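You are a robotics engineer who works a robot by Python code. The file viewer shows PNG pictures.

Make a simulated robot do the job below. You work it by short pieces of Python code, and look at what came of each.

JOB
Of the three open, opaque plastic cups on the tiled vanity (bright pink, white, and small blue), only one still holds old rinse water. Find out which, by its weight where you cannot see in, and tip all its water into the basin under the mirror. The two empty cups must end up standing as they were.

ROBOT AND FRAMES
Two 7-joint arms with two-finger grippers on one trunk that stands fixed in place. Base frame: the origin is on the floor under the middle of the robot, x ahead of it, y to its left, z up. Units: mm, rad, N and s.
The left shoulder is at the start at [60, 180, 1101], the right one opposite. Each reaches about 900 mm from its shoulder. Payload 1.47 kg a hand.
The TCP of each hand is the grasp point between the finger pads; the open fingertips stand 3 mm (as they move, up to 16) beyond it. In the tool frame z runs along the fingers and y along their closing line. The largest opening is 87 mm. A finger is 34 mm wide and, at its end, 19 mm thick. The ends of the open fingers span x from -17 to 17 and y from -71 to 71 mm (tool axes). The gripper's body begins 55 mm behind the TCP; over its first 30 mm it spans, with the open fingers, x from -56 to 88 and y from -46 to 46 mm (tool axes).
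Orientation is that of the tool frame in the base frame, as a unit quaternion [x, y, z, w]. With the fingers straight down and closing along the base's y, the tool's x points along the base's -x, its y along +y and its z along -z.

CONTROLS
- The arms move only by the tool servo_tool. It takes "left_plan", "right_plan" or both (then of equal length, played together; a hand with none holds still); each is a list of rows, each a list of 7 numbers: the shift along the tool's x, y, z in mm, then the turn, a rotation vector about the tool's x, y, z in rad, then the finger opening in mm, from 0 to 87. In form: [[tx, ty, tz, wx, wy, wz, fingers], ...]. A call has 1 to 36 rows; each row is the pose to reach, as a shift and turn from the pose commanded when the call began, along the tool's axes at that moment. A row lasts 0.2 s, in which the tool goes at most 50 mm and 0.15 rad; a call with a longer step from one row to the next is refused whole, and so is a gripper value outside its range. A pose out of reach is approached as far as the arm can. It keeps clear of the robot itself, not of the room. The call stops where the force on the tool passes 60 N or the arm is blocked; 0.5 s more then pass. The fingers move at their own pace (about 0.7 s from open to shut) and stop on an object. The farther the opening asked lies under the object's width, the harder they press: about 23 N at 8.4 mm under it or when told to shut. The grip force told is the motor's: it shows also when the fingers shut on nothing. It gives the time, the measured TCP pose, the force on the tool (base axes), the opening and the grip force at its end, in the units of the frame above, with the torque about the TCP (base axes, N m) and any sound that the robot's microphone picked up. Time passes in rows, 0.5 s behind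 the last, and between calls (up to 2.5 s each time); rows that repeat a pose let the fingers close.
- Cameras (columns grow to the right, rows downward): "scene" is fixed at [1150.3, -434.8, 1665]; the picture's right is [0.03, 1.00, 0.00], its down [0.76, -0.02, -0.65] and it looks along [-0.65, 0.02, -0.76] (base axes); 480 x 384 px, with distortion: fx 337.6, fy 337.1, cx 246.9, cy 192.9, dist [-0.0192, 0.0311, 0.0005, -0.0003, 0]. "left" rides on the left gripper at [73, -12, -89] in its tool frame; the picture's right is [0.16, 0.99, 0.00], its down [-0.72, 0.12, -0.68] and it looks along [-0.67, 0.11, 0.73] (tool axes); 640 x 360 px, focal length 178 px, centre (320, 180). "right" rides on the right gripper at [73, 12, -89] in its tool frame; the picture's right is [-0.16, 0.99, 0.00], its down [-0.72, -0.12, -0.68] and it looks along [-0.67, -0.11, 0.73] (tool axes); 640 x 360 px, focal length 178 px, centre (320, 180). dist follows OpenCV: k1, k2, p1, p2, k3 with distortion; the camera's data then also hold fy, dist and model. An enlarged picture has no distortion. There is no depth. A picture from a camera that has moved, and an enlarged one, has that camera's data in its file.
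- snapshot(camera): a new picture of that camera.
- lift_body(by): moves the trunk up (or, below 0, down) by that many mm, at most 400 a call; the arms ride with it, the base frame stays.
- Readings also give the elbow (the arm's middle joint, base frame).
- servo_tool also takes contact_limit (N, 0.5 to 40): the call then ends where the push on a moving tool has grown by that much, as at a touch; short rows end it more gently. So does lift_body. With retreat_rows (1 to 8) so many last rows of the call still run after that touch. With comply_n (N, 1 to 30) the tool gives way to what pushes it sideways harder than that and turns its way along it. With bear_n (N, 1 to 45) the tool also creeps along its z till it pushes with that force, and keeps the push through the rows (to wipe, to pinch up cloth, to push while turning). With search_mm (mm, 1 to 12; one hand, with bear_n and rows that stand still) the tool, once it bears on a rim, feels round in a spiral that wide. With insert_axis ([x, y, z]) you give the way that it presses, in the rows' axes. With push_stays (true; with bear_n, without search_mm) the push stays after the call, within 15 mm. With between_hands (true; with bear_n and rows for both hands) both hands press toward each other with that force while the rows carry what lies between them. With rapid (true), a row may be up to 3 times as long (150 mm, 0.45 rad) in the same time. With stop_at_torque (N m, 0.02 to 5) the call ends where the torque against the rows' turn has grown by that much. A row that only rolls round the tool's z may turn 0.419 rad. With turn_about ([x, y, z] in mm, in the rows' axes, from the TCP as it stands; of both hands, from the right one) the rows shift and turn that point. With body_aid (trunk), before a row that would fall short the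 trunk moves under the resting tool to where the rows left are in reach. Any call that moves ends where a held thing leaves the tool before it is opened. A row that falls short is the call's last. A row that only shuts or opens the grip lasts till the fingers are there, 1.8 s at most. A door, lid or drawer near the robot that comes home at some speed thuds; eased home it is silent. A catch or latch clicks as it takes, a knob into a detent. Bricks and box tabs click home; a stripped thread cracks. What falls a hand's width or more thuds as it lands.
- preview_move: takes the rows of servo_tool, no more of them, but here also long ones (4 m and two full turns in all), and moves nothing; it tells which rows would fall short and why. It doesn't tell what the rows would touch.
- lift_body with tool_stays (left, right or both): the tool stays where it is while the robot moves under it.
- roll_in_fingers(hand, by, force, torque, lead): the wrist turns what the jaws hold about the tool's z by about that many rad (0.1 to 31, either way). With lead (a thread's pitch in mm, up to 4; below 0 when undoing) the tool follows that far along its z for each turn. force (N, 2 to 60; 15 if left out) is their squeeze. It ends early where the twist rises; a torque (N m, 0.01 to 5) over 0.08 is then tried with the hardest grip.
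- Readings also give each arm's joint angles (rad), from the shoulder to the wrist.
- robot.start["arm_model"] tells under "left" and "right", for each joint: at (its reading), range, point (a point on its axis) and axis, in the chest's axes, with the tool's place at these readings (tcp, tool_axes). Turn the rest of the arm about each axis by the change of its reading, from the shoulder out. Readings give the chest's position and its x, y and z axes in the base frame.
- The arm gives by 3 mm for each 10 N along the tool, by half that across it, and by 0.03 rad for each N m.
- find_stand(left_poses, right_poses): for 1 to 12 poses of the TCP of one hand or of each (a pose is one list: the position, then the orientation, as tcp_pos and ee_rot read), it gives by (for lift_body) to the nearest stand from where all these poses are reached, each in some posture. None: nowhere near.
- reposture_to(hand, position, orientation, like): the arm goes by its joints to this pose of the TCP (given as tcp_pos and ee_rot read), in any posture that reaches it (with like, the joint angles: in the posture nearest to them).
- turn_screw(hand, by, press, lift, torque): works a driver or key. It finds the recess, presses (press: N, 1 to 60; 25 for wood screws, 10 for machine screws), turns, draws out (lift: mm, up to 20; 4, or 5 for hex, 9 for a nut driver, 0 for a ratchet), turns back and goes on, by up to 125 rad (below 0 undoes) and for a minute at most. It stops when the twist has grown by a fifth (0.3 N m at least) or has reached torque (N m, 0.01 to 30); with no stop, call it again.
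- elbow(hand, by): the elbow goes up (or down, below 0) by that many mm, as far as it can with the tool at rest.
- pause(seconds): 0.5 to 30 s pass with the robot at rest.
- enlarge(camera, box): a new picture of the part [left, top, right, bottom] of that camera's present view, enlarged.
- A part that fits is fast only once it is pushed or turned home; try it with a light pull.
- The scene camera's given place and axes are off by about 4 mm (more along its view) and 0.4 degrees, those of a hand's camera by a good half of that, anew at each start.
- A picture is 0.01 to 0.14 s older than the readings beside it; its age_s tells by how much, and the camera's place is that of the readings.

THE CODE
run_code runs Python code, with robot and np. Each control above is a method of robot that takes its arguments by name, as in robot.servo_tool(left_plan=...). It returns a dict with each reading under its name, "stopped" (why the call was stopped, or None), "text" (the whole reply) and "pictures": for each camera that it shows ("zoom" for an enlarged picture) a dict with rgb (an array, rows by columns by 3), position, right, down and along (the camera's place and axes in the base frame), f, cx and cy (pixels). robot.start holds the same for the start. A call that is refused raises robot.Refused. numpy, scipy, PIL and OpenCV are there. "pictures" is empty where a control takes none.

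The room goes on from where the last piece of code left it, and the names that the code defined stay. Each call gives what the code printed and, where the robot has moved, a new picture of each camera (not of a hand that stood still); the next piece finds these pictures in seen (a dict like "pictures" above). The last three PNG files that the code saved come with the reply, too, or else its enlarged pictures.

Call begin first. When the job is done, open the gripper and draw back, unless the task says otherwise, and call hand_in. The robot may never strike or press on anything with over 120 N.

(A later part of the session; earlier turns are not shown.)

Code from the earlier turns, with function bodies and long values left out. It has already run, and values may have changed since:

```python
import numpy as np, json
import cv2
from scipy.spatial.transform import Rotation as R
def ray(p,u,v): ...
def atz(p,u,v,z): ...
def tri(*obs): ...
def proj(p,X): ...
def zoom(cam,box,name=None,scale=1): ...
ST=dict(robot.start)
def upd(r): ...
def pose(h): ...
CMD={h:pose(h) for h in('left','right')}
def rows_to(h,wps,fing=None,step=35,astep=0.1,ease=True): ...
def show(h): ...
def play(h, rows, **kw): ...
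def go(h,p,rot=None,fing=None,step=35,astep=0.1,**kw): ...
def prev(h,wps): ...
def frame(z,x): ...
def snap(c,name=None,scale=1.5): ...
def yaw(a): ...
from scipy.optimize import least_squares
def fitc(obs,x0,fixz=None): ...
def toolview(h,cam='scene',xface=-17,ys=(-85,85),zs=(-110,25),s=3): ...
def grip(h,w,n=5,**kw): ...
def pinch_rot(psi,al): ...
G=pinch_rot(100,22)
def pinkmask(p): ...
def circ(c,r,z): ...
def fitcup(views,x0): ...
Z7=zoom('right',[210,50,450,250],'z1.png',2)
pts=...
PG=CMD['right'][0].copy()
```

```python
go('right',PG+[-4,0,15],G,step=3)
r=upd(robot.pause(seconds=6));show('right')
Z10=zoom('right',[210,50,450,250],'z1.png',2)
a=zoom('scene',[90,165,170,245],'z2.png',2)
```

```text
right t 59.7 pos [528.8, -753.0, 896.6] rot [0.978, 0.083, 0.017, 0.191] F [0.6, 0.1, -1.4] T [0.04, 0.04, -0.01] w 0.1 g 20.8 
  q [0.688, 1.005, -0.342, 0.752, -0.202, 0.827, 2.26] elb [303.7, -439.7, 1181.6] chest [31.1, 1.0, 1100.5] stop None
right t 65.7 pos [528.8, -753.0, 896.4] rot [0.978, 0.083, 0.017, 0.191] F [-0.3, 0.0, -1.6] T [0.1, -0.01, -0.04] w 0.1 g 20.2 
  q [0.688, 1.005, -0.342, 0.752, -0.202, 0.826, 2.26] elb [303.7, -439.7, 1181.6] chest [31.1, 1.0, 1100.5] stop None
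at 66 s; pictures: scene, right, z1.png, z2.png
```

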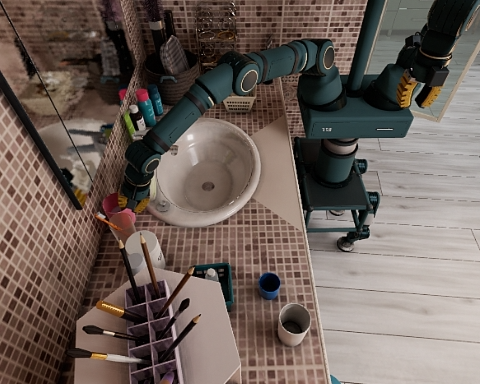

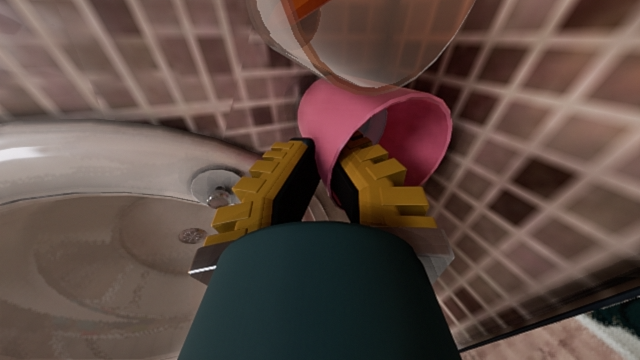

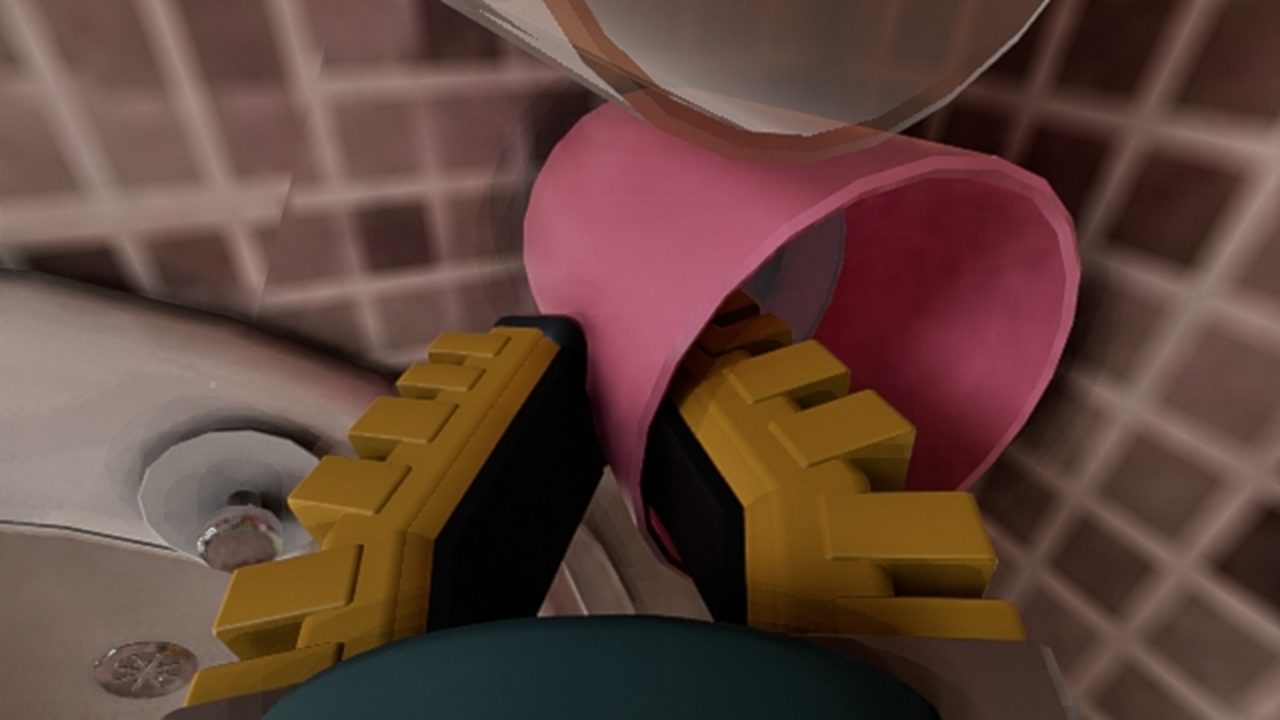

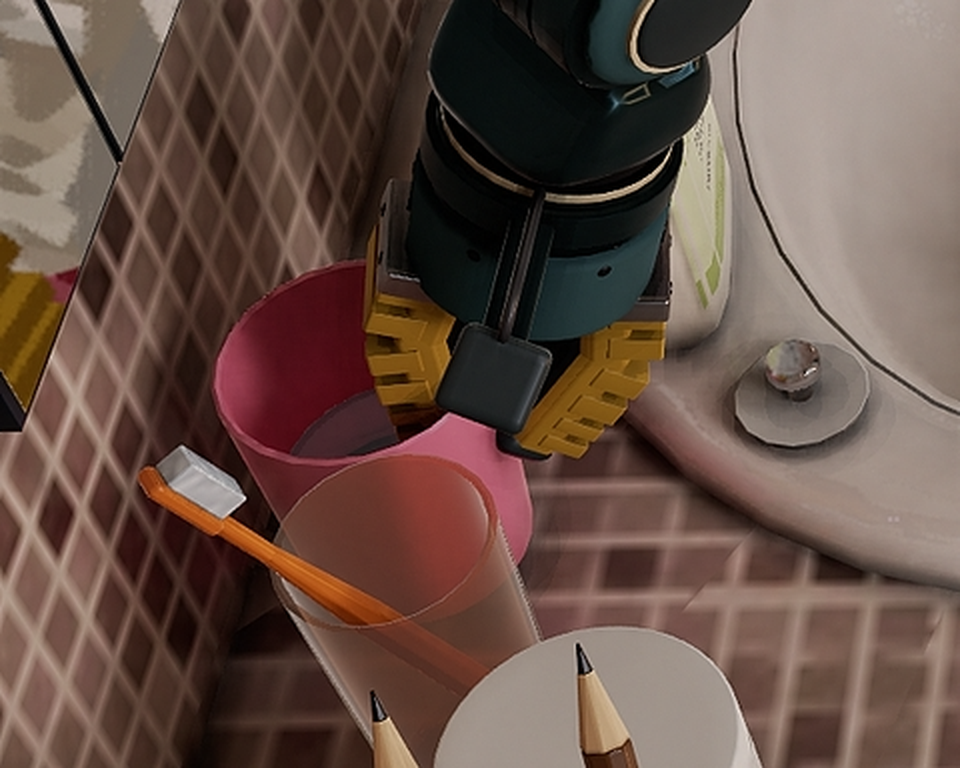

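```python
go('right',PG+[-11,6,50],G,step=8)
go('right',PG+[-14,28,95],G,step=10)
go('right',PG+[-14,60,145],G,step=12)
Z11=zoom('right',[210,50,450,250],'z1.png',2)
a=zoom('scene',[80,120,200,240],'z2.png',2)
```

```text
right t 67.4 pos [522.6, -746.4, 934.2] rot [0.978, 0.084, 0.017, 0.191] F [-0.8, -0.9, -1.1] T [0.07, 0.02, 0.02] w 0.1 g 20.3 
  q [0.653, 0.913, -0.358, 0.846, -0.208, 0.829, 2.258] elb [298.5, -435.3, 1218.0] chest [31.1, 1.1, 1100.5] stop None
right t 69.2 pos [520.1, -725.2, 978.0] rot [0.978, 0.084, 0.017, 0.191] F [0.2, -0.1, -2.4] T [0.06, 0.04, -0.01] w 0.1 g 19.7 
  q [0.599, 0.785, -0.346, 0.974, -0.272, 0.845, 2.304] elb [284.6, -419.0, 1257.6] chest [30.2, -0.4, 1097.6] stop None
right t 71.1 pos [520.6, -691.6, 1028.0] rot [0.978, 0.084, 0.017, 0.191] F [0.2, 0.8, -2.0] T [0.1, 0.03, 0.01] w 0.1 g 20.0 
  q [0.494, 0.665, -0.384, 1.089, -0.304, 0.878, 2.351] elb [273.6, -395.2, 1302.2] chest [30.3, -0.4, 1097.6] stop None
at 71 s; pictures: scene, right, z1.png, z2.png
```

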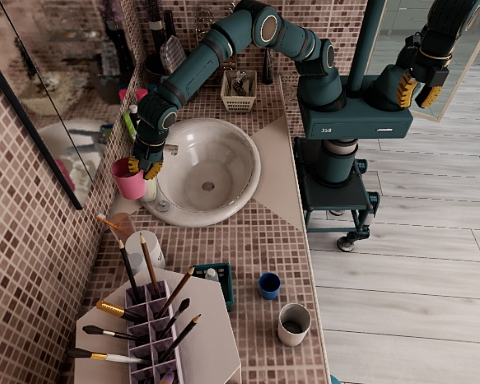

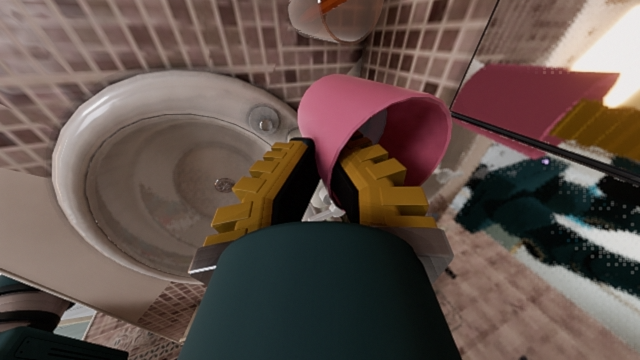

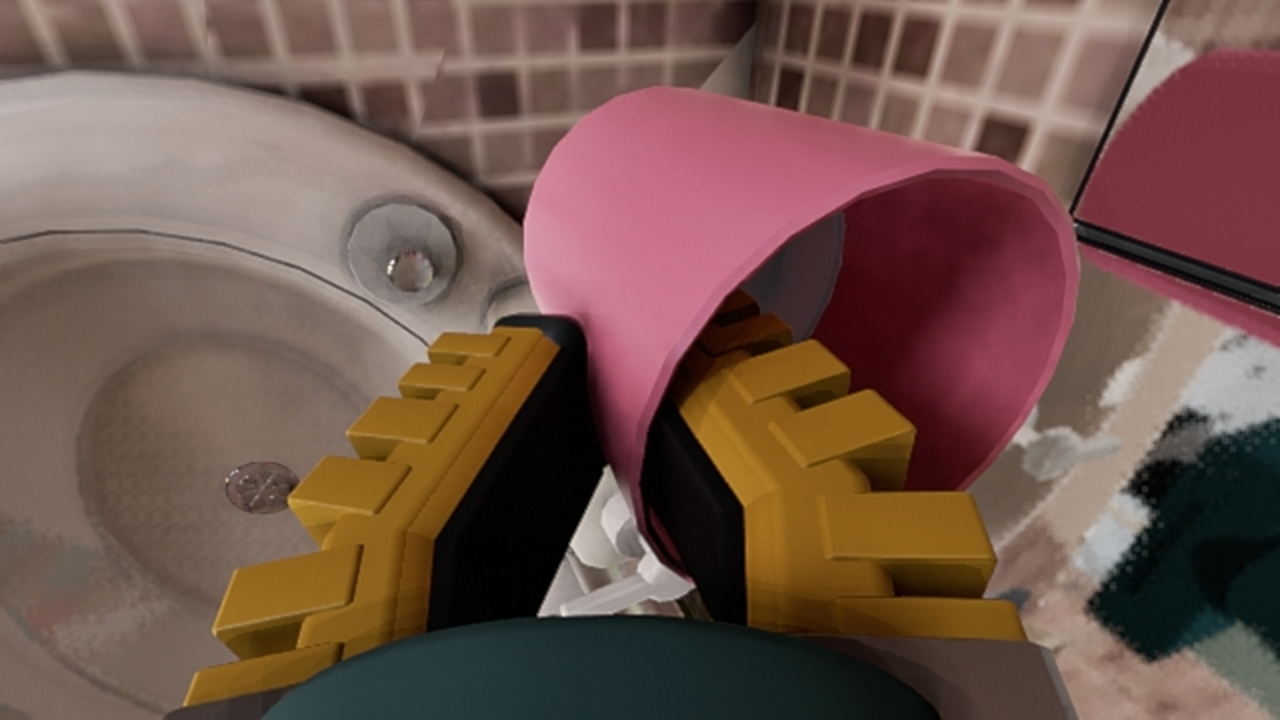

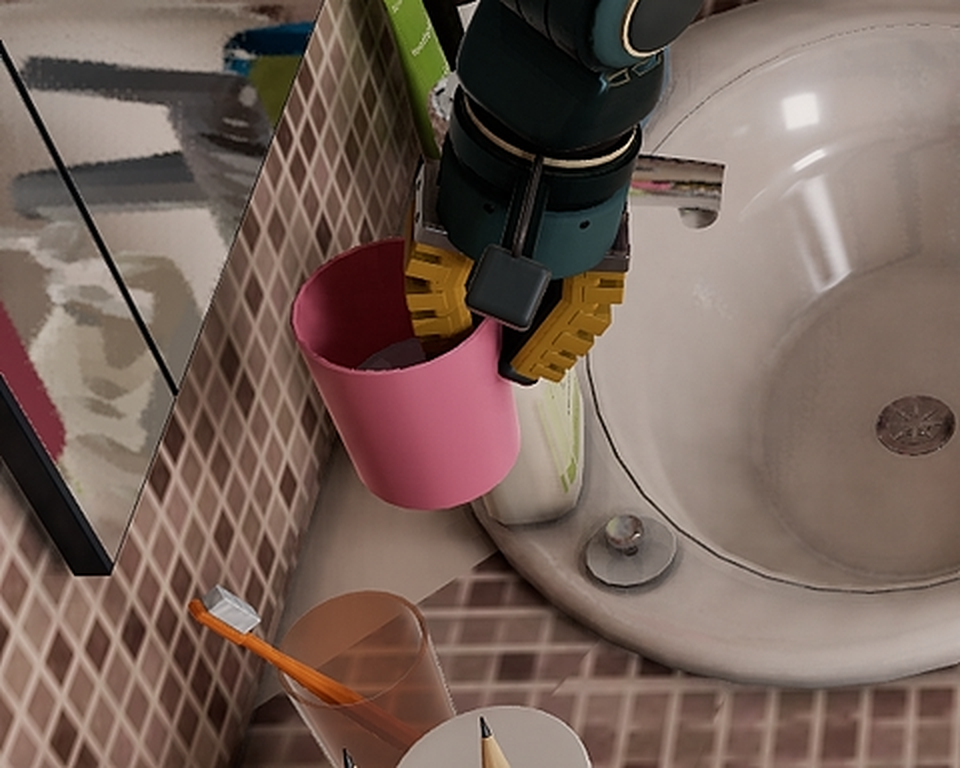

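```python
LIP=np.array([0,81,8.5])
def pour_pose(psi,tilt,lip):
    r=pinch_rot(psi,22-tilt);return np.array(lip,float)-r.apply(LIP),r
go('right',[490,-540,1030],G,step=18)
def pour_path(psi,lx,ly):
    return [pour_pose(psi,t,[lx,ly,np.interp(t,[0,30,60,90,120],[950,910,865,860,865])]) for t in (0,15,30,45,60,75,90,105,120)]
for psi,lx,ly in [(-10,340,-520),(-30,340,-520),(-50,340,-520)]:
    w=[([450,-530,1020],pinch_rot(45,22))]+pour_path(psi,lx,ly)
    print(psi,prev('right',w))
```

```text
right t 74.0 pos [491.0, -541.4, 1030.3] rot [0.978, 0.083, 0.018, 0.191] F [-0.5, 0.3, -1.9] T [0.1, 0.02, 0.01] w 0.1 g 20.6 
  q [0.094, 0.41, -0.545, 1.696, -0.571, 0.695, 2.777] elb [232.8, -320.1, 1388.9] chest [30.5, 0.0, 1102.1] stop None
-10 right hand would fall short: row 4, 5, 6, 7 (row 4: joint 6, 7 at its end (1 is at the shoulder); short by 30.0 mm and 0.314 rad; another posture of the arm reaches the last pose; with body_aid the robot looks for a place from which the rows are in reach)
-30 right hand would fall short: row 4, 5, 6, 7, 8, 9, 10, 11 (row 4: joint 6, 7 at its end (1 is at the shoulder); short by 17.0 mm and 0.209 rad; another posture of the arm reaches the last pose; with body_aid the robot looks for a place from which the rows are in reach)
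-50 right hand would fall short: row 4, 5, 6, 7, 8, 9, 10, 11, 12, 13, 14 (row 4: joint 6, 7 at its end (1 is at the shoulder); short by 10.0 mm and 0.157 rad; another posture of the arm reaches the last pose; with body_aid the robot looks for a place from which the rows are in reach)
at 74 s; pictures: scene, right
```

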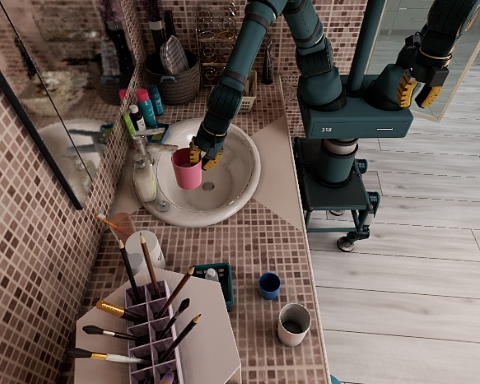

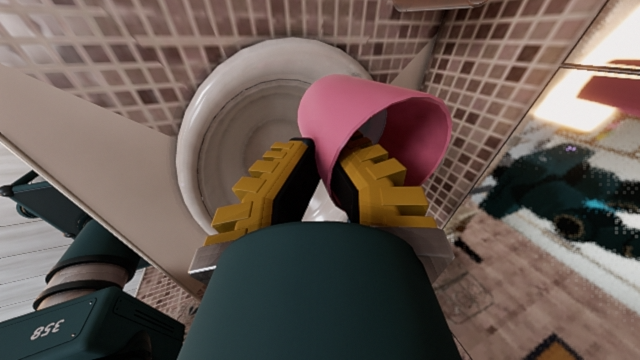

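```python
for psi,lx,ly in [(350,340,-520),(335,340,-520),(320,340,-520),(305,330,-510)]:
    w=[([450,-520,1020],pinch_rot(180,22)),([420,-540,1000],pinch_rot(270,22))]+pour_path(psi,lx,ly)
    print(psi,len(rows_to('right',w,step=1e4,astep=0.5,ease=False)),prev('right',w))
```

```text
350 18 right hand would fall short: row 8, 9, 10, 11, 12, 13, 14 (row 8: joint 6, 7 at its end (1 is at the shoulder); short by 5.0 mm and 1.187 rad; another posture of the arm reaches the last pose; with body_aid the robot looks for a place from which the rows are in reach)
335 18 right hand would fall short: row 8, 9, 10, 11, 12, 13, 14, 15 (row 8: joint 6, 7 at its end (1 is at the shoulder); short by 6.0 mm and 1.274 rad; another posture of the arm reaches the last pose; with body_aid the robot looks for a place from which the rows are in reach)
320 17 right hand would fall short: row 8, 9, 10, 11, 12, 13, 14, 15, 16 (row 8: joint 6, 7 at its end (1 is at the shoulder); short by 9.0 mm and 1.204 rad; another posture of the arm reaches the last pose; with body_aid the robot looks for a place from which the rows are in reach)
305 17 right hand would fall short: row 8, 9, 10, 11, 12, 13, 14, 15, 16, 17 (row 8: joint 6, 7 at its end (1 is at the shoulder); short by 10.0 mm and 1.309 rad; another posture of the arm reaches the last pose; with body_aid the robot looks for a place from which the rows are in reach)
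at 74 s; pictures: scene
```

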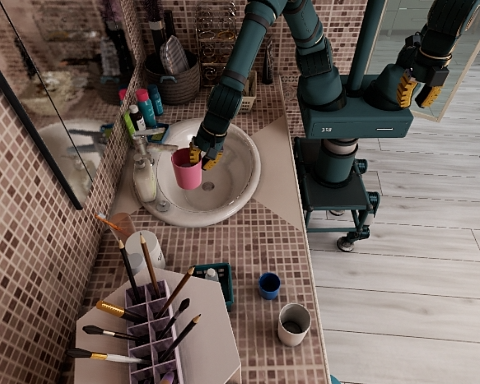

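```python
AM=robot.start['arm_model']['right']
AT=np.array(AM['at']);PT=np.array(AM['point']);AX=np.array(AM['axis']);AX/=np.linalg.norm(AX,axis=1)[:,None];RG=np.array(AM['range'])
TA=np.array(AM['tool_axes']).T
def fk(q,chest=None):
    c=np.array(ST['chest position'] if chest is None else chest)
    Rm=np.eye(3);t=np.zeros(3);pts=[];axs=[]
    for i in range(7):
        pts.append(Rm@PT[i]+t+c);axs.append(Rm@AX[i])
        Ri=R.from_rotvec(AX[i]*(q[i]-AT[i])).as_matrix()
        t=t+Rm@(PT[i]-Ri@PT[i]);Rm=Rm@Ri
    return Rm@np.array(AM['tcp'])+t+c,R.from_matrix(Rm@TA),np.array(pts),np.array(axs)
def ik(q,p,r,chest=None,it=30):
    q=np.array(q,float)
    for _ in range(it):
        a,b,pts,axs=fk(q,chest)
        e=np.r_[(p-a)/300,(r*b.inv()).as_rotvec()]
        if np.linalg.norm(e)<1e-4: break
        J=np.vstack([np.cross(axs,a-pts).T/300,axs.T])
        dq=J.T@np.linalg.solve(J@J.T+1e-4*np.eye(6),e)
        q=np.clip(q+dq*min(1,0.3/np.abs(dq).max()),RG[:,0],RG[:,1])
    return q,np.linalg.norm(e),pts
def follow(wps,q=None,chest=None,start=None,pr=True):
    q=np.array(ST['right_joint angles']) if q is None else q
    pa,ra=CMD['right'] if start is None else start
    for pb,rb in wps:
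        pb=np.array(pb,float);dv=(ra.inv()*rb).as_rotvec();n=int(max(np.linalg.norm(pb-pa)/30,np.linalg.norm(dv)/0.1))+1
        for i in range(1,n+1): q,e,pts=ik(q,pa+(pb-pa)*i/n,ra*R.from_rotvec(dv*i/n),chest)
        if pr: print(q.round(2),round(e,3),'elb',pts[3].round(),'wr',pts[5].round())
        pa,ra=pb,rb
    return q
print(fk(ST['right_joint angles'])[0],ST['right_tcp_pos'])
w=[([450,-520,1020],pinch_rot(180,22)),([420,-540,1000],pinch_rot(270,22))]+pour_path(335,340,-520)
follow(w)
w2=[([470,-530,1020],pinch_rot(a,22)) for a in (120,140,160,180,200,220,240,260,280,300,320)]
print(prev('right',w2))
```

```text
[ 490.8975787  -540.73266815 1032.55348238] [491.0, -541.4, 1030.3]
[ 0.84  0.23  0.12  1.88 -0.03  0.52  0.8 ] 0.0 elb [ 144. -379. 1398.] wr [ 378. -520. 1198.]
[ 1.09  0.49  0.4   1.48 -0.17  1.23 -0.67] 0.0 elb [ 167. -446. 1329.] wr [ 420. -612. 1178.]
[ 1.03  0.69  0.45  1.42 -0.65  1.34 -1.48] 0.0 elb [ 207. -467. 1275.] wr [ 476. -584. 1106.]
[ 1.11  0.56  0.49  1.62 -0.67  1.01 -1.45] 0.0 elb [ 176. -459. 1309.] wr [ 435. -564. 1120.]
[ 1.19  0.45  0.5   1.82 -0.72  0.64 -1.4 ] 0.0 elb [ 148. -445. 1338.] wr [ 387. -542. 1120.]
[ 1.19  0.37  0.39  2.02 -0.88  0.23 -1.25] 0.0 elb [ 135. -428. 1360.] wr [ 336. -518. 1104.]
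[ 0.59  0.35 -0.4   2.19 -0.81 -0.35 -1.25] 0.0 elb [ 184. -387. 1377.] wr [ 286. -495. 1073.]
[ 0.6   0.37 -0.48  2.33 -0.68 -0.78 -1.44] 0.0 elb [ 186. -392. 1372.] wr [ 239. -473. 1048.]
[ 0.7   0.47 -0.48  2.41 -0.67 -1.22 -1.53] 0.0 elb [ 198. -415. 1346.] wr [ 199. -454. 1010.]
[ 0.81  0.61 -0.44  2.44 -0.7  -1.66 -1.61] 0.0 elb [ 210. -447. 1303.] wr [ 168. -440.  967.]
[ 0.97  0.76 -0.33  2.4  -0.79 -2.01 -1.73] 0.002 elb [ 207. -483. 1247.] wr [ 149. -431.  917.]
right hand would fall short: row 10, 11 (row 10: joint 6, 7 at its end (1 is at the shoulder); short by 1.0 mm and 1.274 rad; another posture of the arm reaches the last pose; with body_aid the robot looks for a place from which the rows are in reach)
at 74 s; pictures: scene
```

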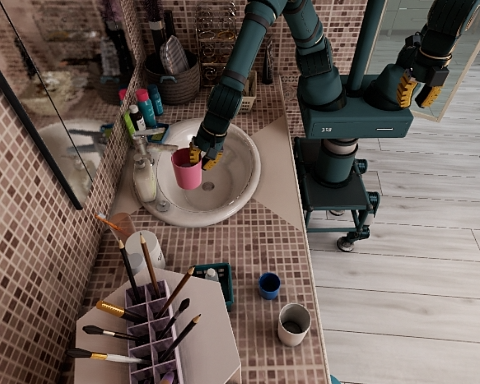

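```python
go('right',[450,-520,1020],pinch_rot(180,22),step=18,astep=0.08)
go('right',[420,-550,1010],pinch_rot(270,22),step=18,astep=0.08)
for psi,lx,ly in [(350,370,-545),(335,360,-540),(320,350,-540),(305,350,-530)]:
    w=pour_path(psi,lx,ly)
    print(psi,prev('right',w))
    for dz in (-60,0,100):
        ch=np.array(ST['chest position'])+[0,0,dz]
        print('   ',dz,follow(w,chest=ch,pr=False).round(2))
```

```text
right t 79.9 pos [451.0, -519.4, 1020.5] rot [0.694, 0.694, 0.134, 0.134] F [-0.2, -1.0, -1.5] T [-0.03, 0.08, -0.02] w 0.1 g 20.1 
  q [0.798, 0.229, 0.075, 1.868, -0.009, 0.532, 0.78] elb [147.0, -376.8, 1398.2] chest [30.6, 0.0, 1102.1] stop None
right t 86.0 pos [420.3, -550.0, 1009.6] rot [0.004, 0.982, 0.189, 0.0] F [0.0, 0.2, -2.1] T [-0.05, 0.02, 0.04] w 0.1 g 20.5 
  q [1.063, 0.49, 0.356, 1.433, -0.147, 1.269, -0.691] elb [169.9, -442.3, 1327.2] chest [31.2, 0.4, 1100.2] stop None
350 every row is in reach
    -60 [ 2.25  1.68  1.62  2.27 -1.31 -0.09 -2.24]
    0 [ 2.1   1.03  0.97  2.18 -1.43 -0.96 -1.88]
    100 [ 1.49  0.99  0.19  1.99 -1.27 -1.56 -1.81]
335 every row is in reach
    -60 [ 1.45  0.53  0.25  2.42 -0.86 -1.62 -1.83]
    0 [ 1.    0.73 -0.26  2.33 -0.76 -1.91 -1.7 ]
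    100 [ 1.02  1.04 -0.27  2.12 -0.73 -2.01 -1.72]
320 every row is in reach
    -60 [ 0.29  0.79 -0.9   2.52 -0.11 -2.01 -1.21]
    0 [ 0.43  0.96 -0.75  2.43 -0.03 -2.01 -1.22]
    100 [ 0.35  1.43 -0.84  2.21  0.4  -2.01 -0.86]
305 every row is in reach
    -60 [ 0.25  0.74 -0.69  2.56 -2.86  1.93  1.83]
    0 [ 0.31  0.97 -0.65  2.46 -2.75  2.01  1.95]
    100 [ 0.06  1.58 -0.89  2.24  0.86 -1.74 -0.7 ]
at 86 s; pictures: scene, right
```

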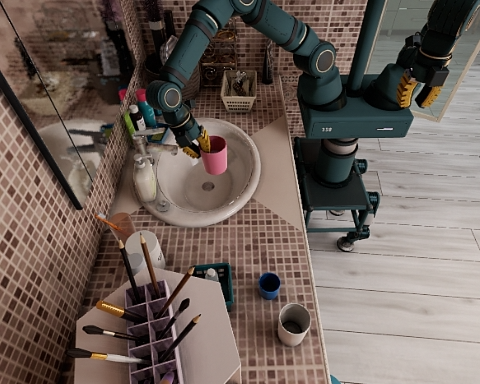

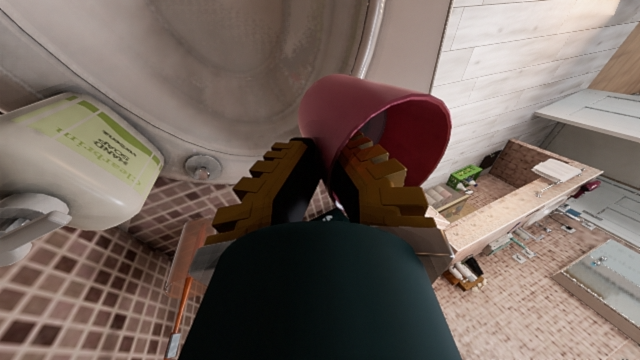

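```python
PSI,LX,LY=338,360,-530
def pp(t): return pour_pose(PSI,t,[LX,LY,np.interp(t,[0,30,60,90,120],[950,915,870,860,865])])
UP=np.array([0,np.sin(np.radians(22)),-np.cos(np.radians(22))]);RC=np.array([0,44,-6.5])
for t in range(0,121,15):
    p,r=pp(t);print(t,'tcp',p.round(),'cam edge',(p+r.apply([95,12,-92])).round(),'base',(p+r.apply(RC-94*UP)).round(),'wrist',(p+r.apply([0,0,-192])).round())
print(prev('right',[pp(t) for t in range(0,121,15)]))
go('right',*pp(0),step=15,astep=0.08)
upd(robot.pause(seconds=10));show('right');FW=np.array(ST['right_ft_force']);TW=np.array(ST['right_wrist_torque'])
a=zoom('scene',[110,80,270,230],'z2.png',2)
```

```text
0 tcp [ 433. -559.  928.] cam edge [ 419. -656. 1017.] base [ 397. -545.  856.] wrist [ 499. -586. 1106.]
15 tcp [ 436. -561.  931.] cam edge [ 399. -648. 1024.] base [ 418. -554.  852.] wrist [ 457. -569. 1122.]
30 tcp [ 433. -560.  935.] cam edge [ 375. -638. 1024.] base [ 436. -561.  854.] wrist [ 408. -550. 1125.]
45 tcp [ 426. -557.  932.] cam edge [ 347. -627. 1012.] base [ 448. -565.  854.] wrist [ 356. -529. 1109.]
60 tcp [ 414. -552.  927.] cam edge [ 317. -615.  992.] base [ 454. -568.  858.] wrist [ 305. -508. 1078.]
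75 tcp [ 399. -546.  935.] cam edge [ 288. -604.  981.] base [ 454. -568.  879.] wrist [ 257. -488. 1050.]
90 tcp [ 381. -538.  938.] cam edge [ 262. -593.  962.] base [ 447. -565.  900.] wrist [ 216. -472. 1010.]
105 tcp [ 361. -531.  944.] cam edge [ 240. -584.  943.] base [ 435. -560.  925.] wrist [ 185. -459.  967.]
120 tcp [ 342. -523.  944.] cam edge [ 223. -577.  919.] base [ 417. -553.  947.] wrist [ 165. -451.  917.]
every row is in reach
right t 90.9 pos [434.0, -559.8, 928.5] rot [-0.547, 0.816, 0.156, -0.106] F [0.2, -0.2, -2.7] T [-0.02, -0.06, -0.04] w 0.1 g 20.3 
  q [0.965, 0.73, 0.426, 1.321, -0.651, 1.389, -1.529] elb [223.7, -463.2, 1261.1] chest [31.6, 0.5, 1100.3] stop None
right t 100.9 pos [433.8, -559.8, 928.6] rot [-0.547, 0.816, 0.156, -0.106] F [-0.4, 0.0, -1.8] T [-0.07, -0.06, -0.02] w 0.1 g 20.8 
  q [0.967, 0.73, 0.426, 1.321, -0.649, 1.388, -1.529] elb [223.7, -463.2, 1261.1] chest [31.6, 0.5, 1100.3] stop None
at 101 s; pictures: scene, right, z2.png
```

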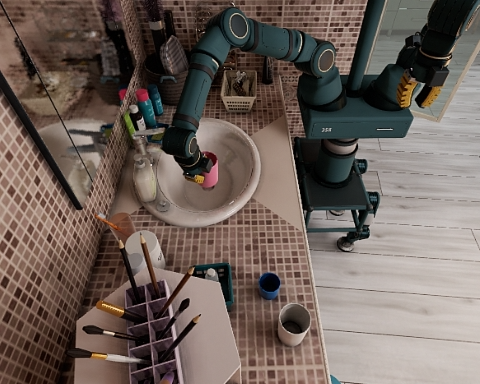

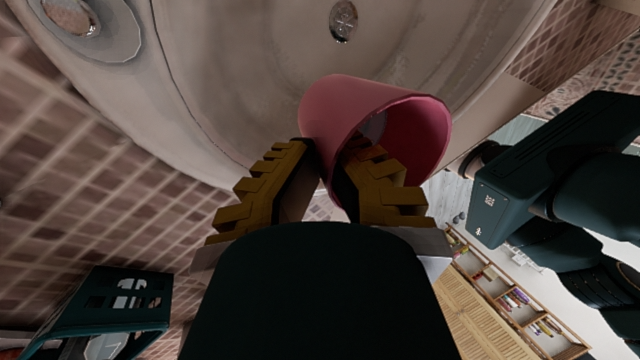

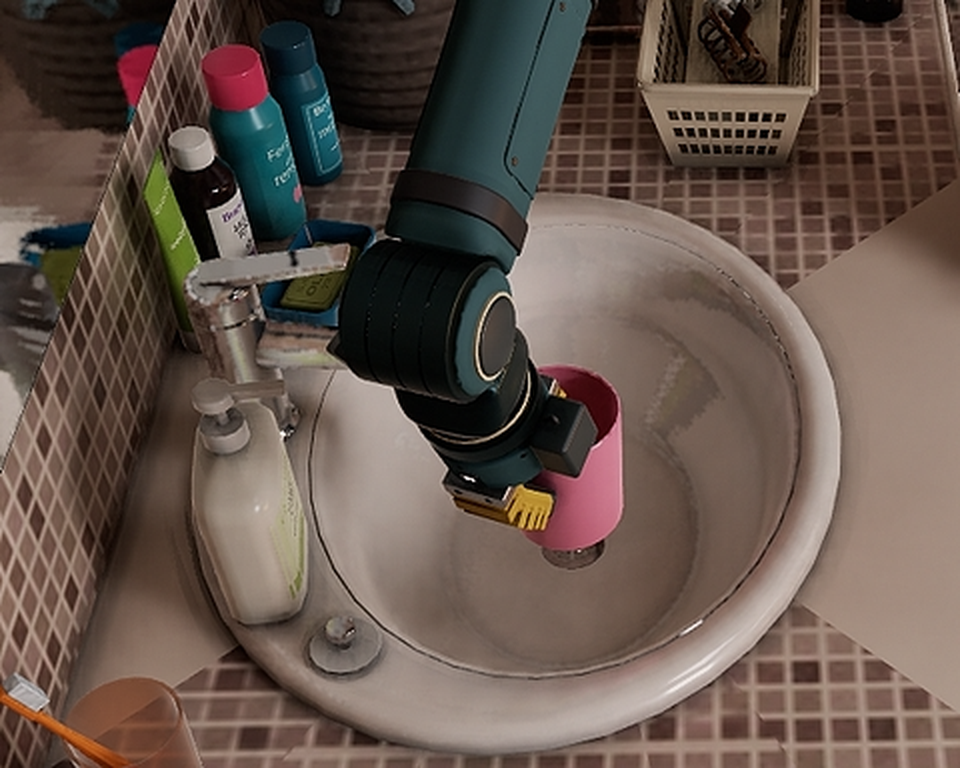

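```python
def tilt(t0,t1,d):
    n=int(np.ceil(abs(t1-t0)/d));ts=np.linspace(t0,t1,n+1)[1:]
    r=play('right',rows_to('right',[pp(t) for t in ts],step=45,astep=0.14,ease=False));show('right');return r
r=tilt(0,50,2)
Zp=zoom('right',[210,30,490,250],'z1.png',2)
a=zoom('scene',[110,80,270,230],'z2.png',2)
```

```text
right t 106.3 pos [421.9, -555.7, 931.9] rot [-0.541, 0.806, -0.199, 0.135] F [-0.5, 0.2, -1.9] T [0.01, -0.02, -0.03] w 0.1 g 19.6 
  q [1.175, 0.377, 0.38, 2.0, -0.864, 0.145, -1.312] elb [138.4, -430.3, 1354.5] chest [29.6, 0.0, 1100.2] stop None
at 107 s; pictures: scene, right, z1.png, z2.png
```

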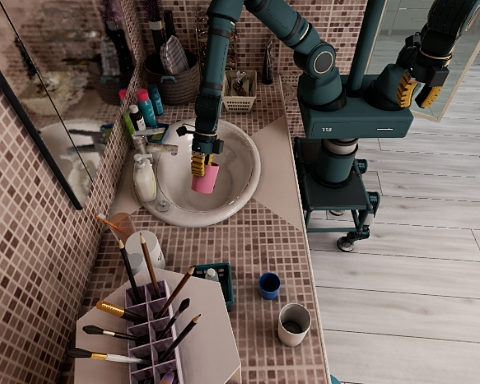

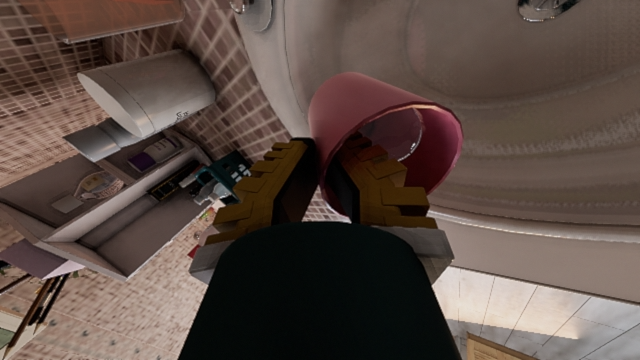

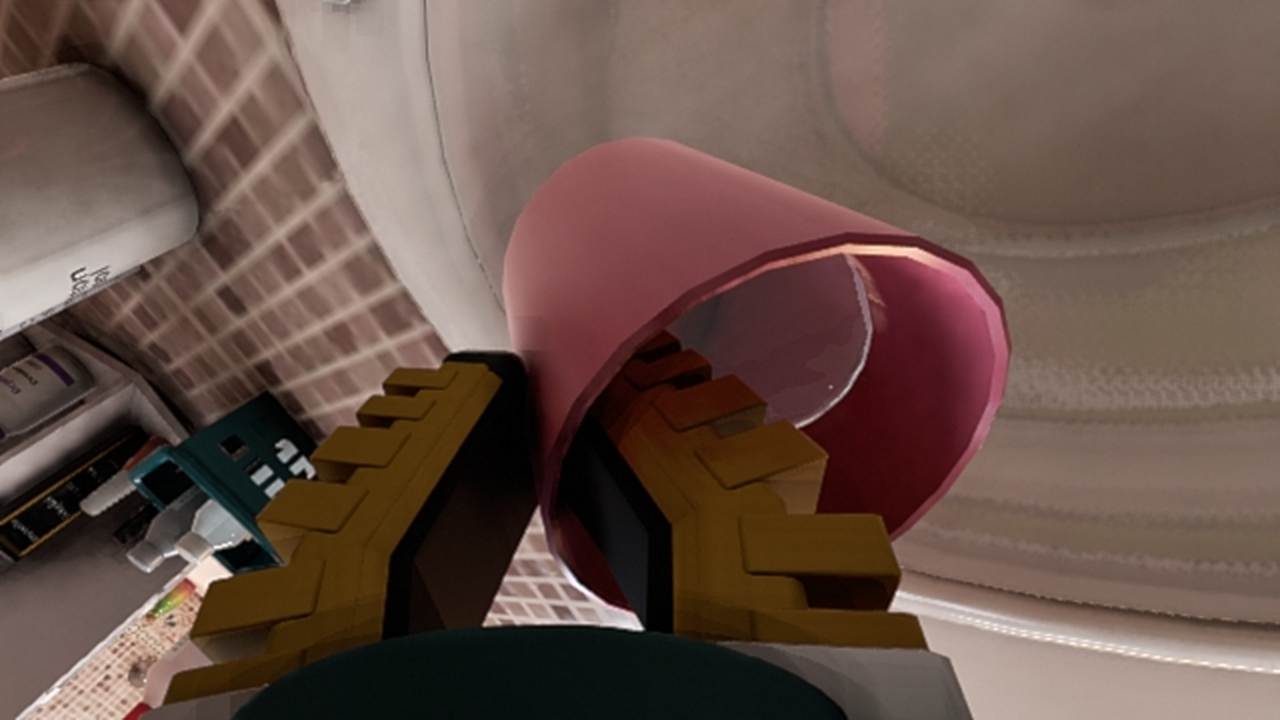

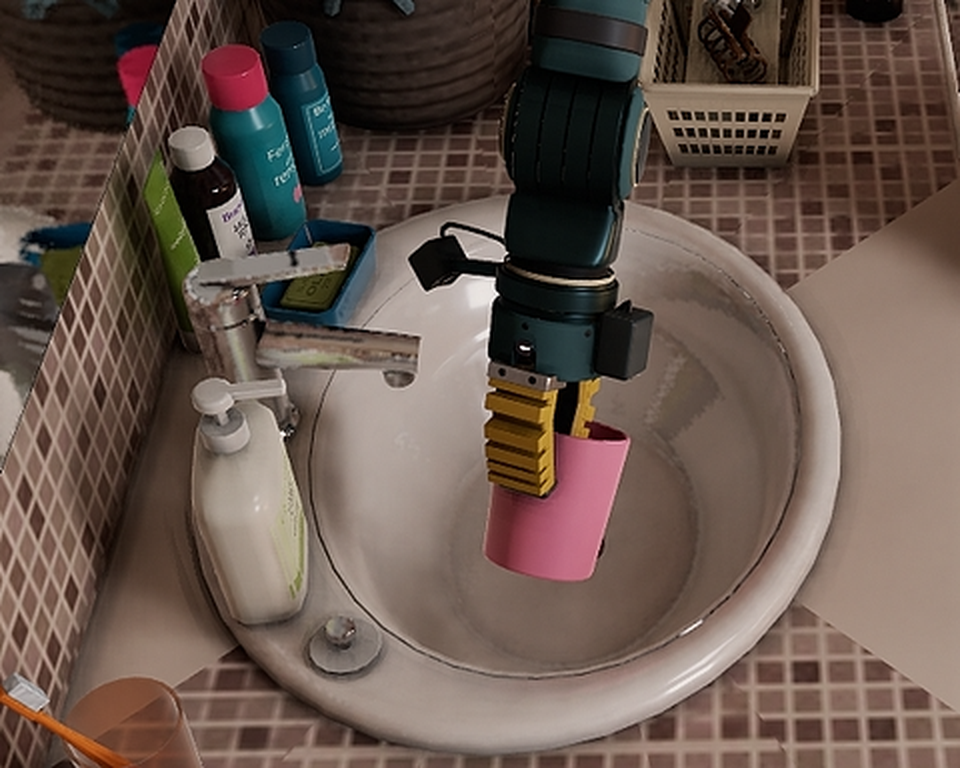

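```python
def tofr(p,h='right'):
    P,Rr=pose(h);q=dict(p);q['position']=Rr.inv().apply(p['position']-P)
    for k in('right','down','along'): q[k]=Rr.inv().apply(p[k])
    return q
def cupfit(Zt,rim,base=None,s=2,x0=(0,44,-6.5,0,0)):
    def model(x):
        rr=R.from_rotvec([x[3],x[4],0]);up=rr.apply(UP);e1=rr.apply([1,0,0]);e2=np.cross(up,e1)
        t=np.linspace(0,2*np.pi,720)
        C=np.outer(np.cos(t),e1)+np.outer(np.sin(t),e2)
        return x[:3]+40.3*C,x[:3]-94*up+34*C,up
    def f(x):
        a,b,_=model(x);ua=proj(Zt,a)*s;ub=proj(Zt,b)*s
        ca=ua.astype(np.float32).reshape(-1,1,2);cb=ub.astype(np.float32).reshape(-1,1,2)
        return np.array([cv2.pointPolygonTest(ca,(float(u),float(v)),True) for u,v in rim]+[cv2.pointPolygonTest(cb,(float(u),float(v)),True) for u,v in (base or [])])
    o=least_squares(f,np.array(x0,float)+1e-2,diff_step=None,x_scale=[1,1,1,.02,.02],jac=lambda x:np.array([(f(x+d)-f(x-d))/(2*d.sum()) for d in np.diag([.1,.1,.1,.002,.002])]).T)
    return o.x[:3].round(1),np.degrees(o.x[3:]).round(1),np.abs(o.fun).max().round(1),model(o.x)[2]
Zt=tofr(Zp)
print(cupfit(Zt,[(545,480),(570,410),(620,350),(690,290),(770,250),(850,233),(920,238),(975,265),(1005,305),(1012,350),(1000,400),(965,465),(900,530),(555,555),(585,592)],[(503,280),(520,215),(565,165),(620,140),(650,137)]))
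Zq=tofr(zoom('right',[210,50,450,250],'z1.png',2))
print('before',cupfit(Zq,[(637,490),(652,415),(700,330),(790,235),(870,178),(950,157),(1000,157),(1050,185),(1080,260),(1070,330),(1030,415),(975,480),(655,555)],[(524,240),(540,175),(580,122),(640,90)]))
```

```text
(array([  3.3,  39.7, -13. ]), array([-11.4,   0.5]), np.float64(3.4), array([-0.00787486,  0.18409758, -0.98287643]))
before (array([ 3.3, 42.5, -6.8]), array([-1.7, -0.1]), np.float64(4.3), array([ 0.00231179,  0.34672094, -0.93796548]))
at 107 s; pictures: z1.png
```

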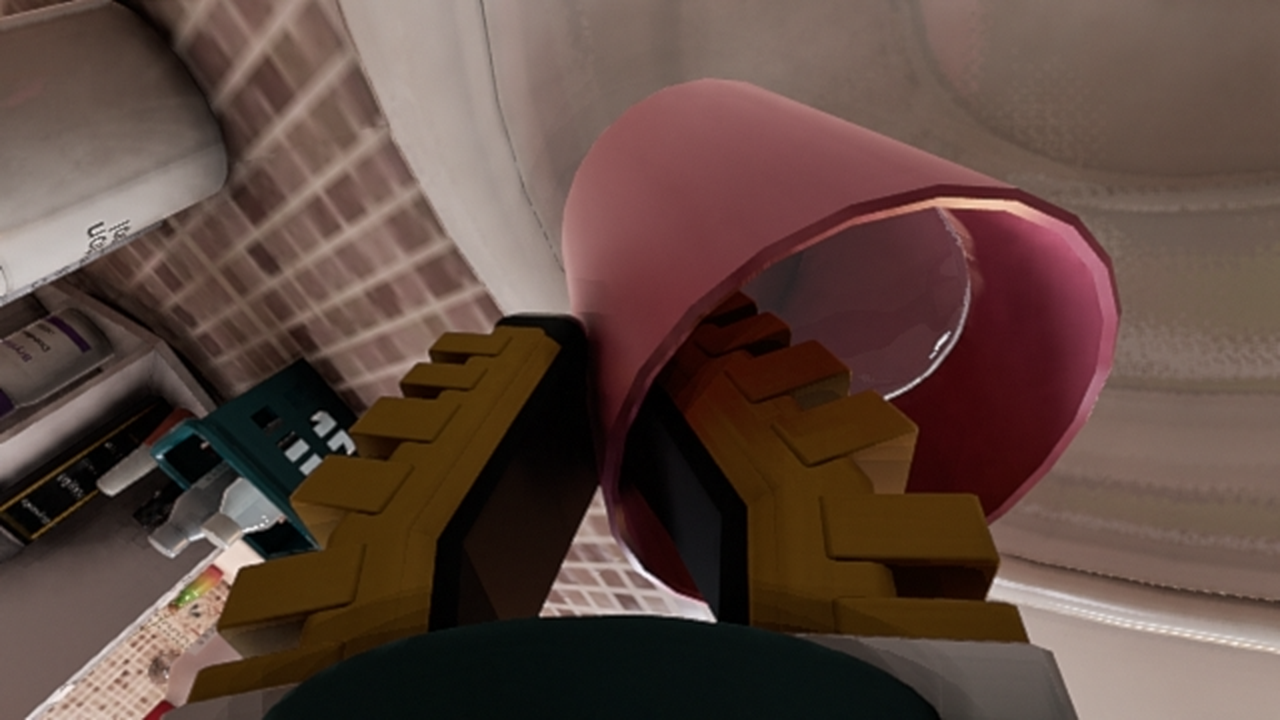

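```python
r=tilt(50,0,2)
Zq2=zoom('right',[210,50,450,250],'z1.png',2)
def side_pose(D,s,t,lip,beta=None):
    if beta is None: beta=np.interp(t,[0,75,105],[5,5,28])
    psi=D+s*(90-beta);d=np.array([np.cos(np.radians(D)),np.sin(np.radians(D)),0])
    r0=pinch_rot(psi,22);lt=RC+r0.inv().apply(40*d)
    r=R.from_rotvec(np.cross([0,0,1],d)*np.radians(t))*r0
    return np.array(lip,float)-r.apply(lt),r
def sp(D,s,t,lx,ly): return side_pose(D,s,t,[lx,ly,np.interp(t,[0,30,60,90,120],[950,915,875,870,875])])
for s,Ds in ((1,(120,140,160,180,200)),(-1,(60,80,100,120))):
    for D in Ds:
        lx,ly=np.array([340,-535])+25*np.array([np.cos(np.radians(D)),np.sin(np.radians(D))])
        p0,r0=sp(D,s,0,lx,ly)
        q=follow([(p0,r0)],pr=False);st=(p0,r0);out=[q]
        for t in(30,60,75,90,105):
            w=sp(D,s,t,lx,ly);q=follow([w],q=q,start=st,pr=False);st=w;out.append(q)
        out=np.array(out);pts=fk(q)[2]
        print(s,D,'margin',np.minimum(out-RG[:,0],RG[:,1]-out).min(0).round(2),'end',q.round(2),'elb',pts[3].round(),'wr',pts[5].round(),'cam',(st[0]+st[1].apply([95,12,-92])).round())
```

```text
right t 112.4 pos [433.5, -559.8, 927.9] rot [-0.548, 0.815, 0.158, -0.104] F [-0.1, -0.5, -2.6] T [-0.02, -0.03, 0.02] w 0.1 g 19.8 
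  q [0.976, 0.731, 0.436, 1.321, -0.654, 1.389, -1.531] elb [224.6, -466.0, 1257.7] chest [29.7, -0.3, 1100.2] stop None
1 120 margin [0.   0.45 1.29 0.17 1.42 0.88 1.94] end [ 2.23  1.61  1.05  2.17 -1.45 -1.13 -0.52] elb [-137. -456.  963.] wr [ 169. -434.  821.] cam [ 296. -478.  785.]
1 140 margin [0.   0.03 1.05 0.32 2.17 1.25 0.31] end [ 2.25  2.03  1.42  2.06  0.69  0.46 -2.69] elb [-116. -382.  851.] wr [ 209. -473.  830.] cam [ 279. -497.  785.]
1 160 margin [0.   0.49 1.24 0.55 2.05 1.08 0.51] end [ 2.23  1.57  1.21  1.84  0.81  0.91 -2.49] elb [-135. -466.  982.] wr [ 145. -568.  821.] cam [ 270. -520.  785.]
1 180 margin [0.15 0.58 1.39 0.78 2.27 0.82 0.85] end [ 2.07  1.48  1.17  1.6   0.6   1.19 -2.12] elb [ -85. -502. 1003.] wr [ 167. -633.  821.] cam [ 269. -545.  785.]
1 200 margin [0.38 0.68 1.54 0.98 2.3  0.45 0.96] end [ 1.85  1.38  1.02  1.33  0.56  1.55 -1.95] elb [  -9. -532. 1026.] wr [ 211. -686.  821.] cam [ 277. -569.  785.]
-1 60 margin [1.15 0.78 2.11 0.95 1.49 0.   1.47] end [ 0.35  1.28 -0.46  1.38 -1.27  2.01 -0.77] elb [ 390. -335. 1121.] wr [ 511. -434.  821.] cam [ 483. -485.  947.]
-1 80 margin [1.19 0.86 2.11 0.75 1.23 0.   1.27] end [ 0.37  1.2  -0.33  1.64 -1.57  2.01 -0.54] elb [ 384. -343. 1146.] wr [ 466. -382.  821.] cam [ 457. -439.  947.]
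-1 100 margin [1.21 0.89 2.09 0.52 0.89 0.   1.09] end [ 0.34  1.17 -0.34  1.87 -1.81  2.01 -0.32] elb [ 384. -339. 1158.] wr [ 406. -348.  821.] cam [ 418. -405.  947.]
-1 120 margin [1.22 0.85 2.06 0.3  0.49 0.   0.92] end [ 0.27  1.21 -0.47  2.06 -2.02  2.01 -0.07] elb [ 394. -318. 1154.] wr [ 338. -337.  821.] cam [ 369. -386.  947.]
at 112 s; pictures: scene, right, z1.png
```

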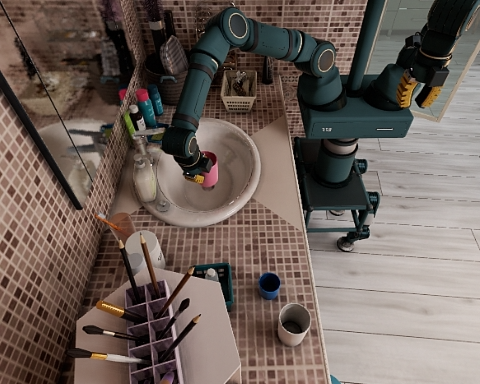

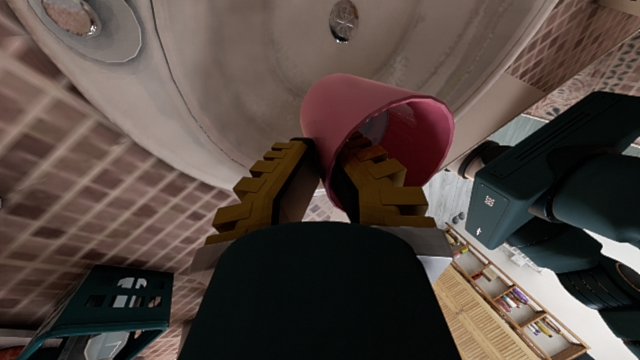

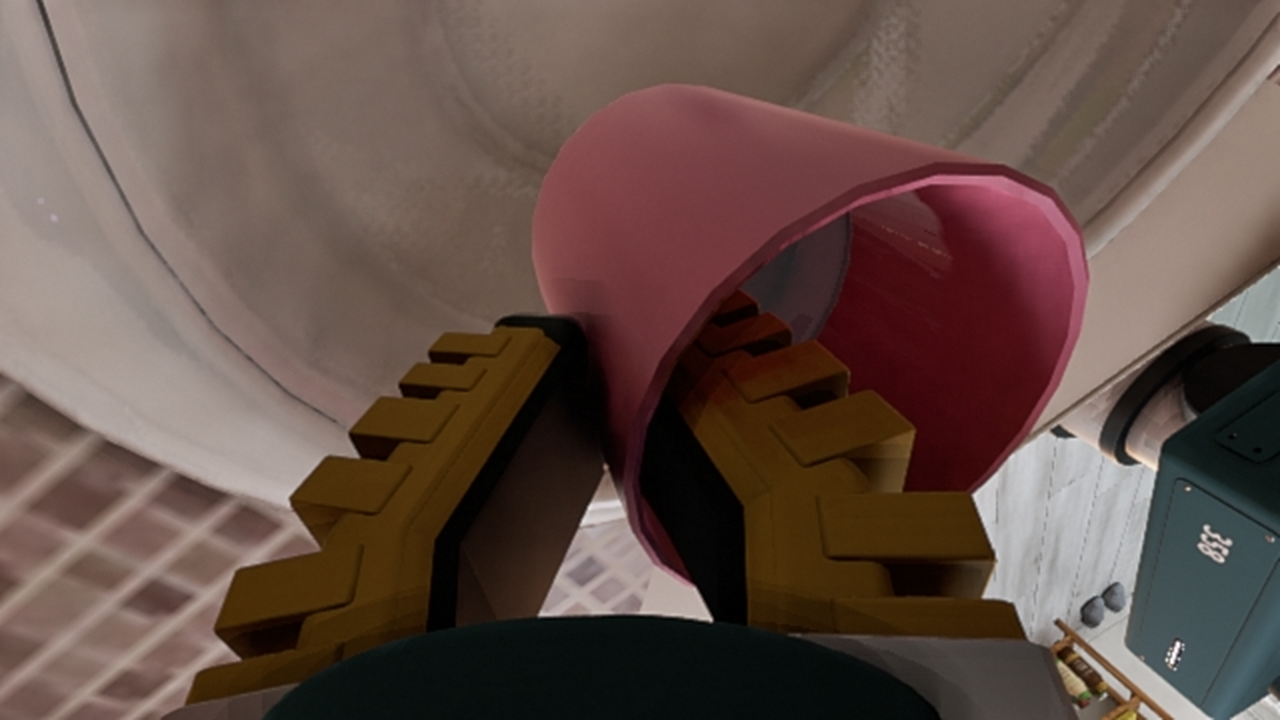

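```python
def sp(D,s,t,lx,ly): return side_pose(D,s,t,[lx,ly,np.interp(t,[0,30,60,80,90,102],[950,915,875,877,895,925])],beta=8)
for D,lx,ly in ((120,345,-510),(130,345,-515),(140,345,-520),(150,345,-520)):
    p0,r0=sp(D,1,0,lx,ly)
    q=follow([(p0,r0)],pr=False);st=(p0,r0)
    print(D,prev('right',[sp(D,1,t,lx,ly) for t in (0,15,30,45,60,70,80,90,102)]))
    for t in(0,30,60,80,90,102):
        w=sp(D,1,t,lx,ly);q=follow([w],q=q,start=st,pr=False);st=w;pts=fk(q)[2];p,r=w
        print('  ',t,q.round(2),'elb',pts[3].round(),'wr',pts[5].round(),'cam',(p+r.apply([95,12,-92])).round(),'base',(p+r.apply(RC-94*UP)).round(),'fing',(p+r.apply([0,-44,-40])).round())
```

```text
120 every row is in reach
   0 [ 1.3   0.33  0.26  1.96  0.26  0.54 -0.14] elb [ 110. -429. 1364.] wr [ 263. -586. 1106.] cam [ 272. -480. 1017.] base [ 365. -545.  856.] fing [ 278. -580.  948.]
   30 [ 2.01  0.55  1.08  2.24  0.49 -0.23 -0.77] elb [   2. -471. 1315.] wr [ 222. -516. 1062.] cam [ 260. -458.  942.] base [ 386. -581.  854.] fing [ 276. -578.  927.]
   60 [ 2.16  1.06  1.19  2.38 -0.18 -0.82 -0.87] elb [ -90. -509. 1158.] wr [ 189. -458.  974.] cam [ 259. -456.  854.] base [ 396. -598.  863.] fing [ 272. -570.  897.]
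   80 [ 2.19  1.27  1.14  2.39 -0.63 -1.   -0.94] elb [-118. -499. 1082.] wr [ 176. -435.  928.] cam [ 265. -467.  827.] base [ 395. -596.  900.] fing [ 268. -562.  903.]
   90 [ 2.21  1.33  1.14  2.39 -0.82 -1.05 -0.96] elb [-127. -493. 1064.] wr [ 172. -430.  920.] cam [ 270. -476.  832.] base [ 392. -591.  935.] fing [ 265. -558.  922.]
   102 [ 2.23  1.36  1.15  2.39 -1.03 -1.11 -0.97] elb [-133. -487. 1052.] wr [ 172. -428.  917.] cam [ 277. -488.  850.] base [ 387. -582.  984.] fing [ 262. -553.  952.]
130 every row is in reach
   0 [ 1.29  0.37  0.27  1.87  0.19  0.64 -0.23] elb [ 115. -439. 1353.] wr [ 277. -604. 1106.] cam [ 268. -498. 1017.] base [ 371. -546.  856.] fing [ 291. -596.  948.]
   30 [ 1.97  0.55  1.03  2.15  0.56 -0.06 -0.98] elb [   8. -474. 1313.] wr [ 225. -542. 1062.] cam [ 252. -478.  942.] base [ 397. -578.  854.] fing [ 289. -593.  927.]
   60 [ 2.24  1.21  1.33  2.29 -0.06 -0.53 -1.19] elb [-127. -495. 1111.] wr [ 182. -491.  974.] cam [ 251. -477.  854.] base [ 410. -593.  863.] fing [ 283. -586.  897.]
   80 [ 2.25  1.37  1.26  2.31 -0.71 -0.65 -0.95] elb [-139. -484. 1054.] wr [ 175. -468.  930.] cam [ 259. -487.  827.] base [ 409. -591.  900.] fing [ 278. -580.  903.]
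   90 [ 2.25  1.31  1.18  2.31 -0.99 -0.81 -0.77] elb [-137. -487. 1073.] wr [ 164. -465.  920.] cam [ 265. -494.  832.] base [ 405. -587.  935.] fing [ 275. -576.  922.]
   102 [ 2.25  1.3   1.16  2.31 -1.19 -0.95 -0.71] elb [-137. -488. 1077.] wr [ 160. -464.  917.] cam [ 274. -505.  850.] base [ 399. -579.  984.] fing [ 271. -572.  952.]
140 every row is in reach
   0 [ 1.28  0.42  0.29  1.79  0.12  0.74 -0.32] elb [ 122. -448. 1341.] wr [ 294. -620. 1106.] cam [ 266. -516. 1017.] base [ 376. -546.  856.] fing [ 306. -609.  948.]
   30 [ 1.88  0.53  0.91  2.06  0.55  0.13 -1.1 ] elb [  26. -475. 1315.] wr [ 231. -567. 1062.] cam [ 247. -500.  942.] base [ 408. -572.  854.] fing [ 304. -607.  927.]
   60 [ 2.25  1.26  1.38  2.2   0.12 -0.28 -1.47] elb [-131. -492. 1098.] wr [ 182. -525.  974.] cam [ 246. -499.  854.] base [ 423. -585.  863.] fing [ 297. -601.  897.]
   80 [ 2.25  1.65  1.46  2.21 -0.33 -0.21 -1.5 ] elb [-140. -456.  966.] wr [ 195. -495.  933.] cam [ 255. -507.  827.] base [ 421. -584.  900.] fing [ 290. -596.  903.]
   90 [ 2.25  1.83  1.54  2.22 -0.49 -0.11 -1.53] elb [-133. -427.  911.] wr [ 200. -486.  926.] cam [ 263. -513.  832.] base [ 417. -580.  935.] fing [ 287. -593.  922.]
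   102 [ 2.25  2.05  1.66  2.22 -0.6   0.04 -1.61] elb [-116. -383.  852.] wr [ 199. -485.  923.] cam [ 274. -523.  850.] base [ 409. -574.  984.] fing [ 282. -589.  952.]
150 every row is in reach
   0 [ 1.26  0.45  0.3   1.72  0.06  0.82 -0.41] elb [ 129. -455. 1332.] wr [ 312. -627. 1106.] cam [ 267. -530. 1017.] base [ 380. -540.  856.] fing [ 322. -614.  948.]
   30 [ 1.78  0.52  0.81  1.98  0.49  0.3  -1.15] elb [  43. -477. 1313.] wr [ 241. -586. 1062.] cam [ 245. -518.  942.] base [ 416. -561.  854.] fing [ 319. -613.  927.]
   60 [ 2.22  1.21  1.35  2.1   0.3  -0.05 -1.67] elb [-119. -499. 1114.] wr [ 184. -553.  974.] cam [ 243. -517.  854.] base [ 433. -571.  863.] fing [ 311. -608.  897.]
   80 [ 2.25  1.6   1.48  2.11  0.08  0.03 -1.88] elb [-140. -463.  981.] wr [ 187. -532.  931.] cam [ 254. -523.  827.] base [ 431. -570.  900.] fing [ 304. -604.  903.]
   90 [ 2.25  1.75  1.55  2.12  0.02  0.12 -1.96] elb [-136. -440.  934.] wr [ 191. -525.  924.] cam [ 263. -528.  832.] base [ 426. -567.  935.] fing [ 300. -602.  922.]
   102 [ 2.25  1.91  1.65  2.12 -0.07  0.23 -2.01] elb [-128. -412.  888.] wr [ 190. -524.  921.] cam [ 275. -535.  850.] base [ 417. -562.  984.] fing [ 295. -599.  952.]
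at 112 s; pictures: scene
```

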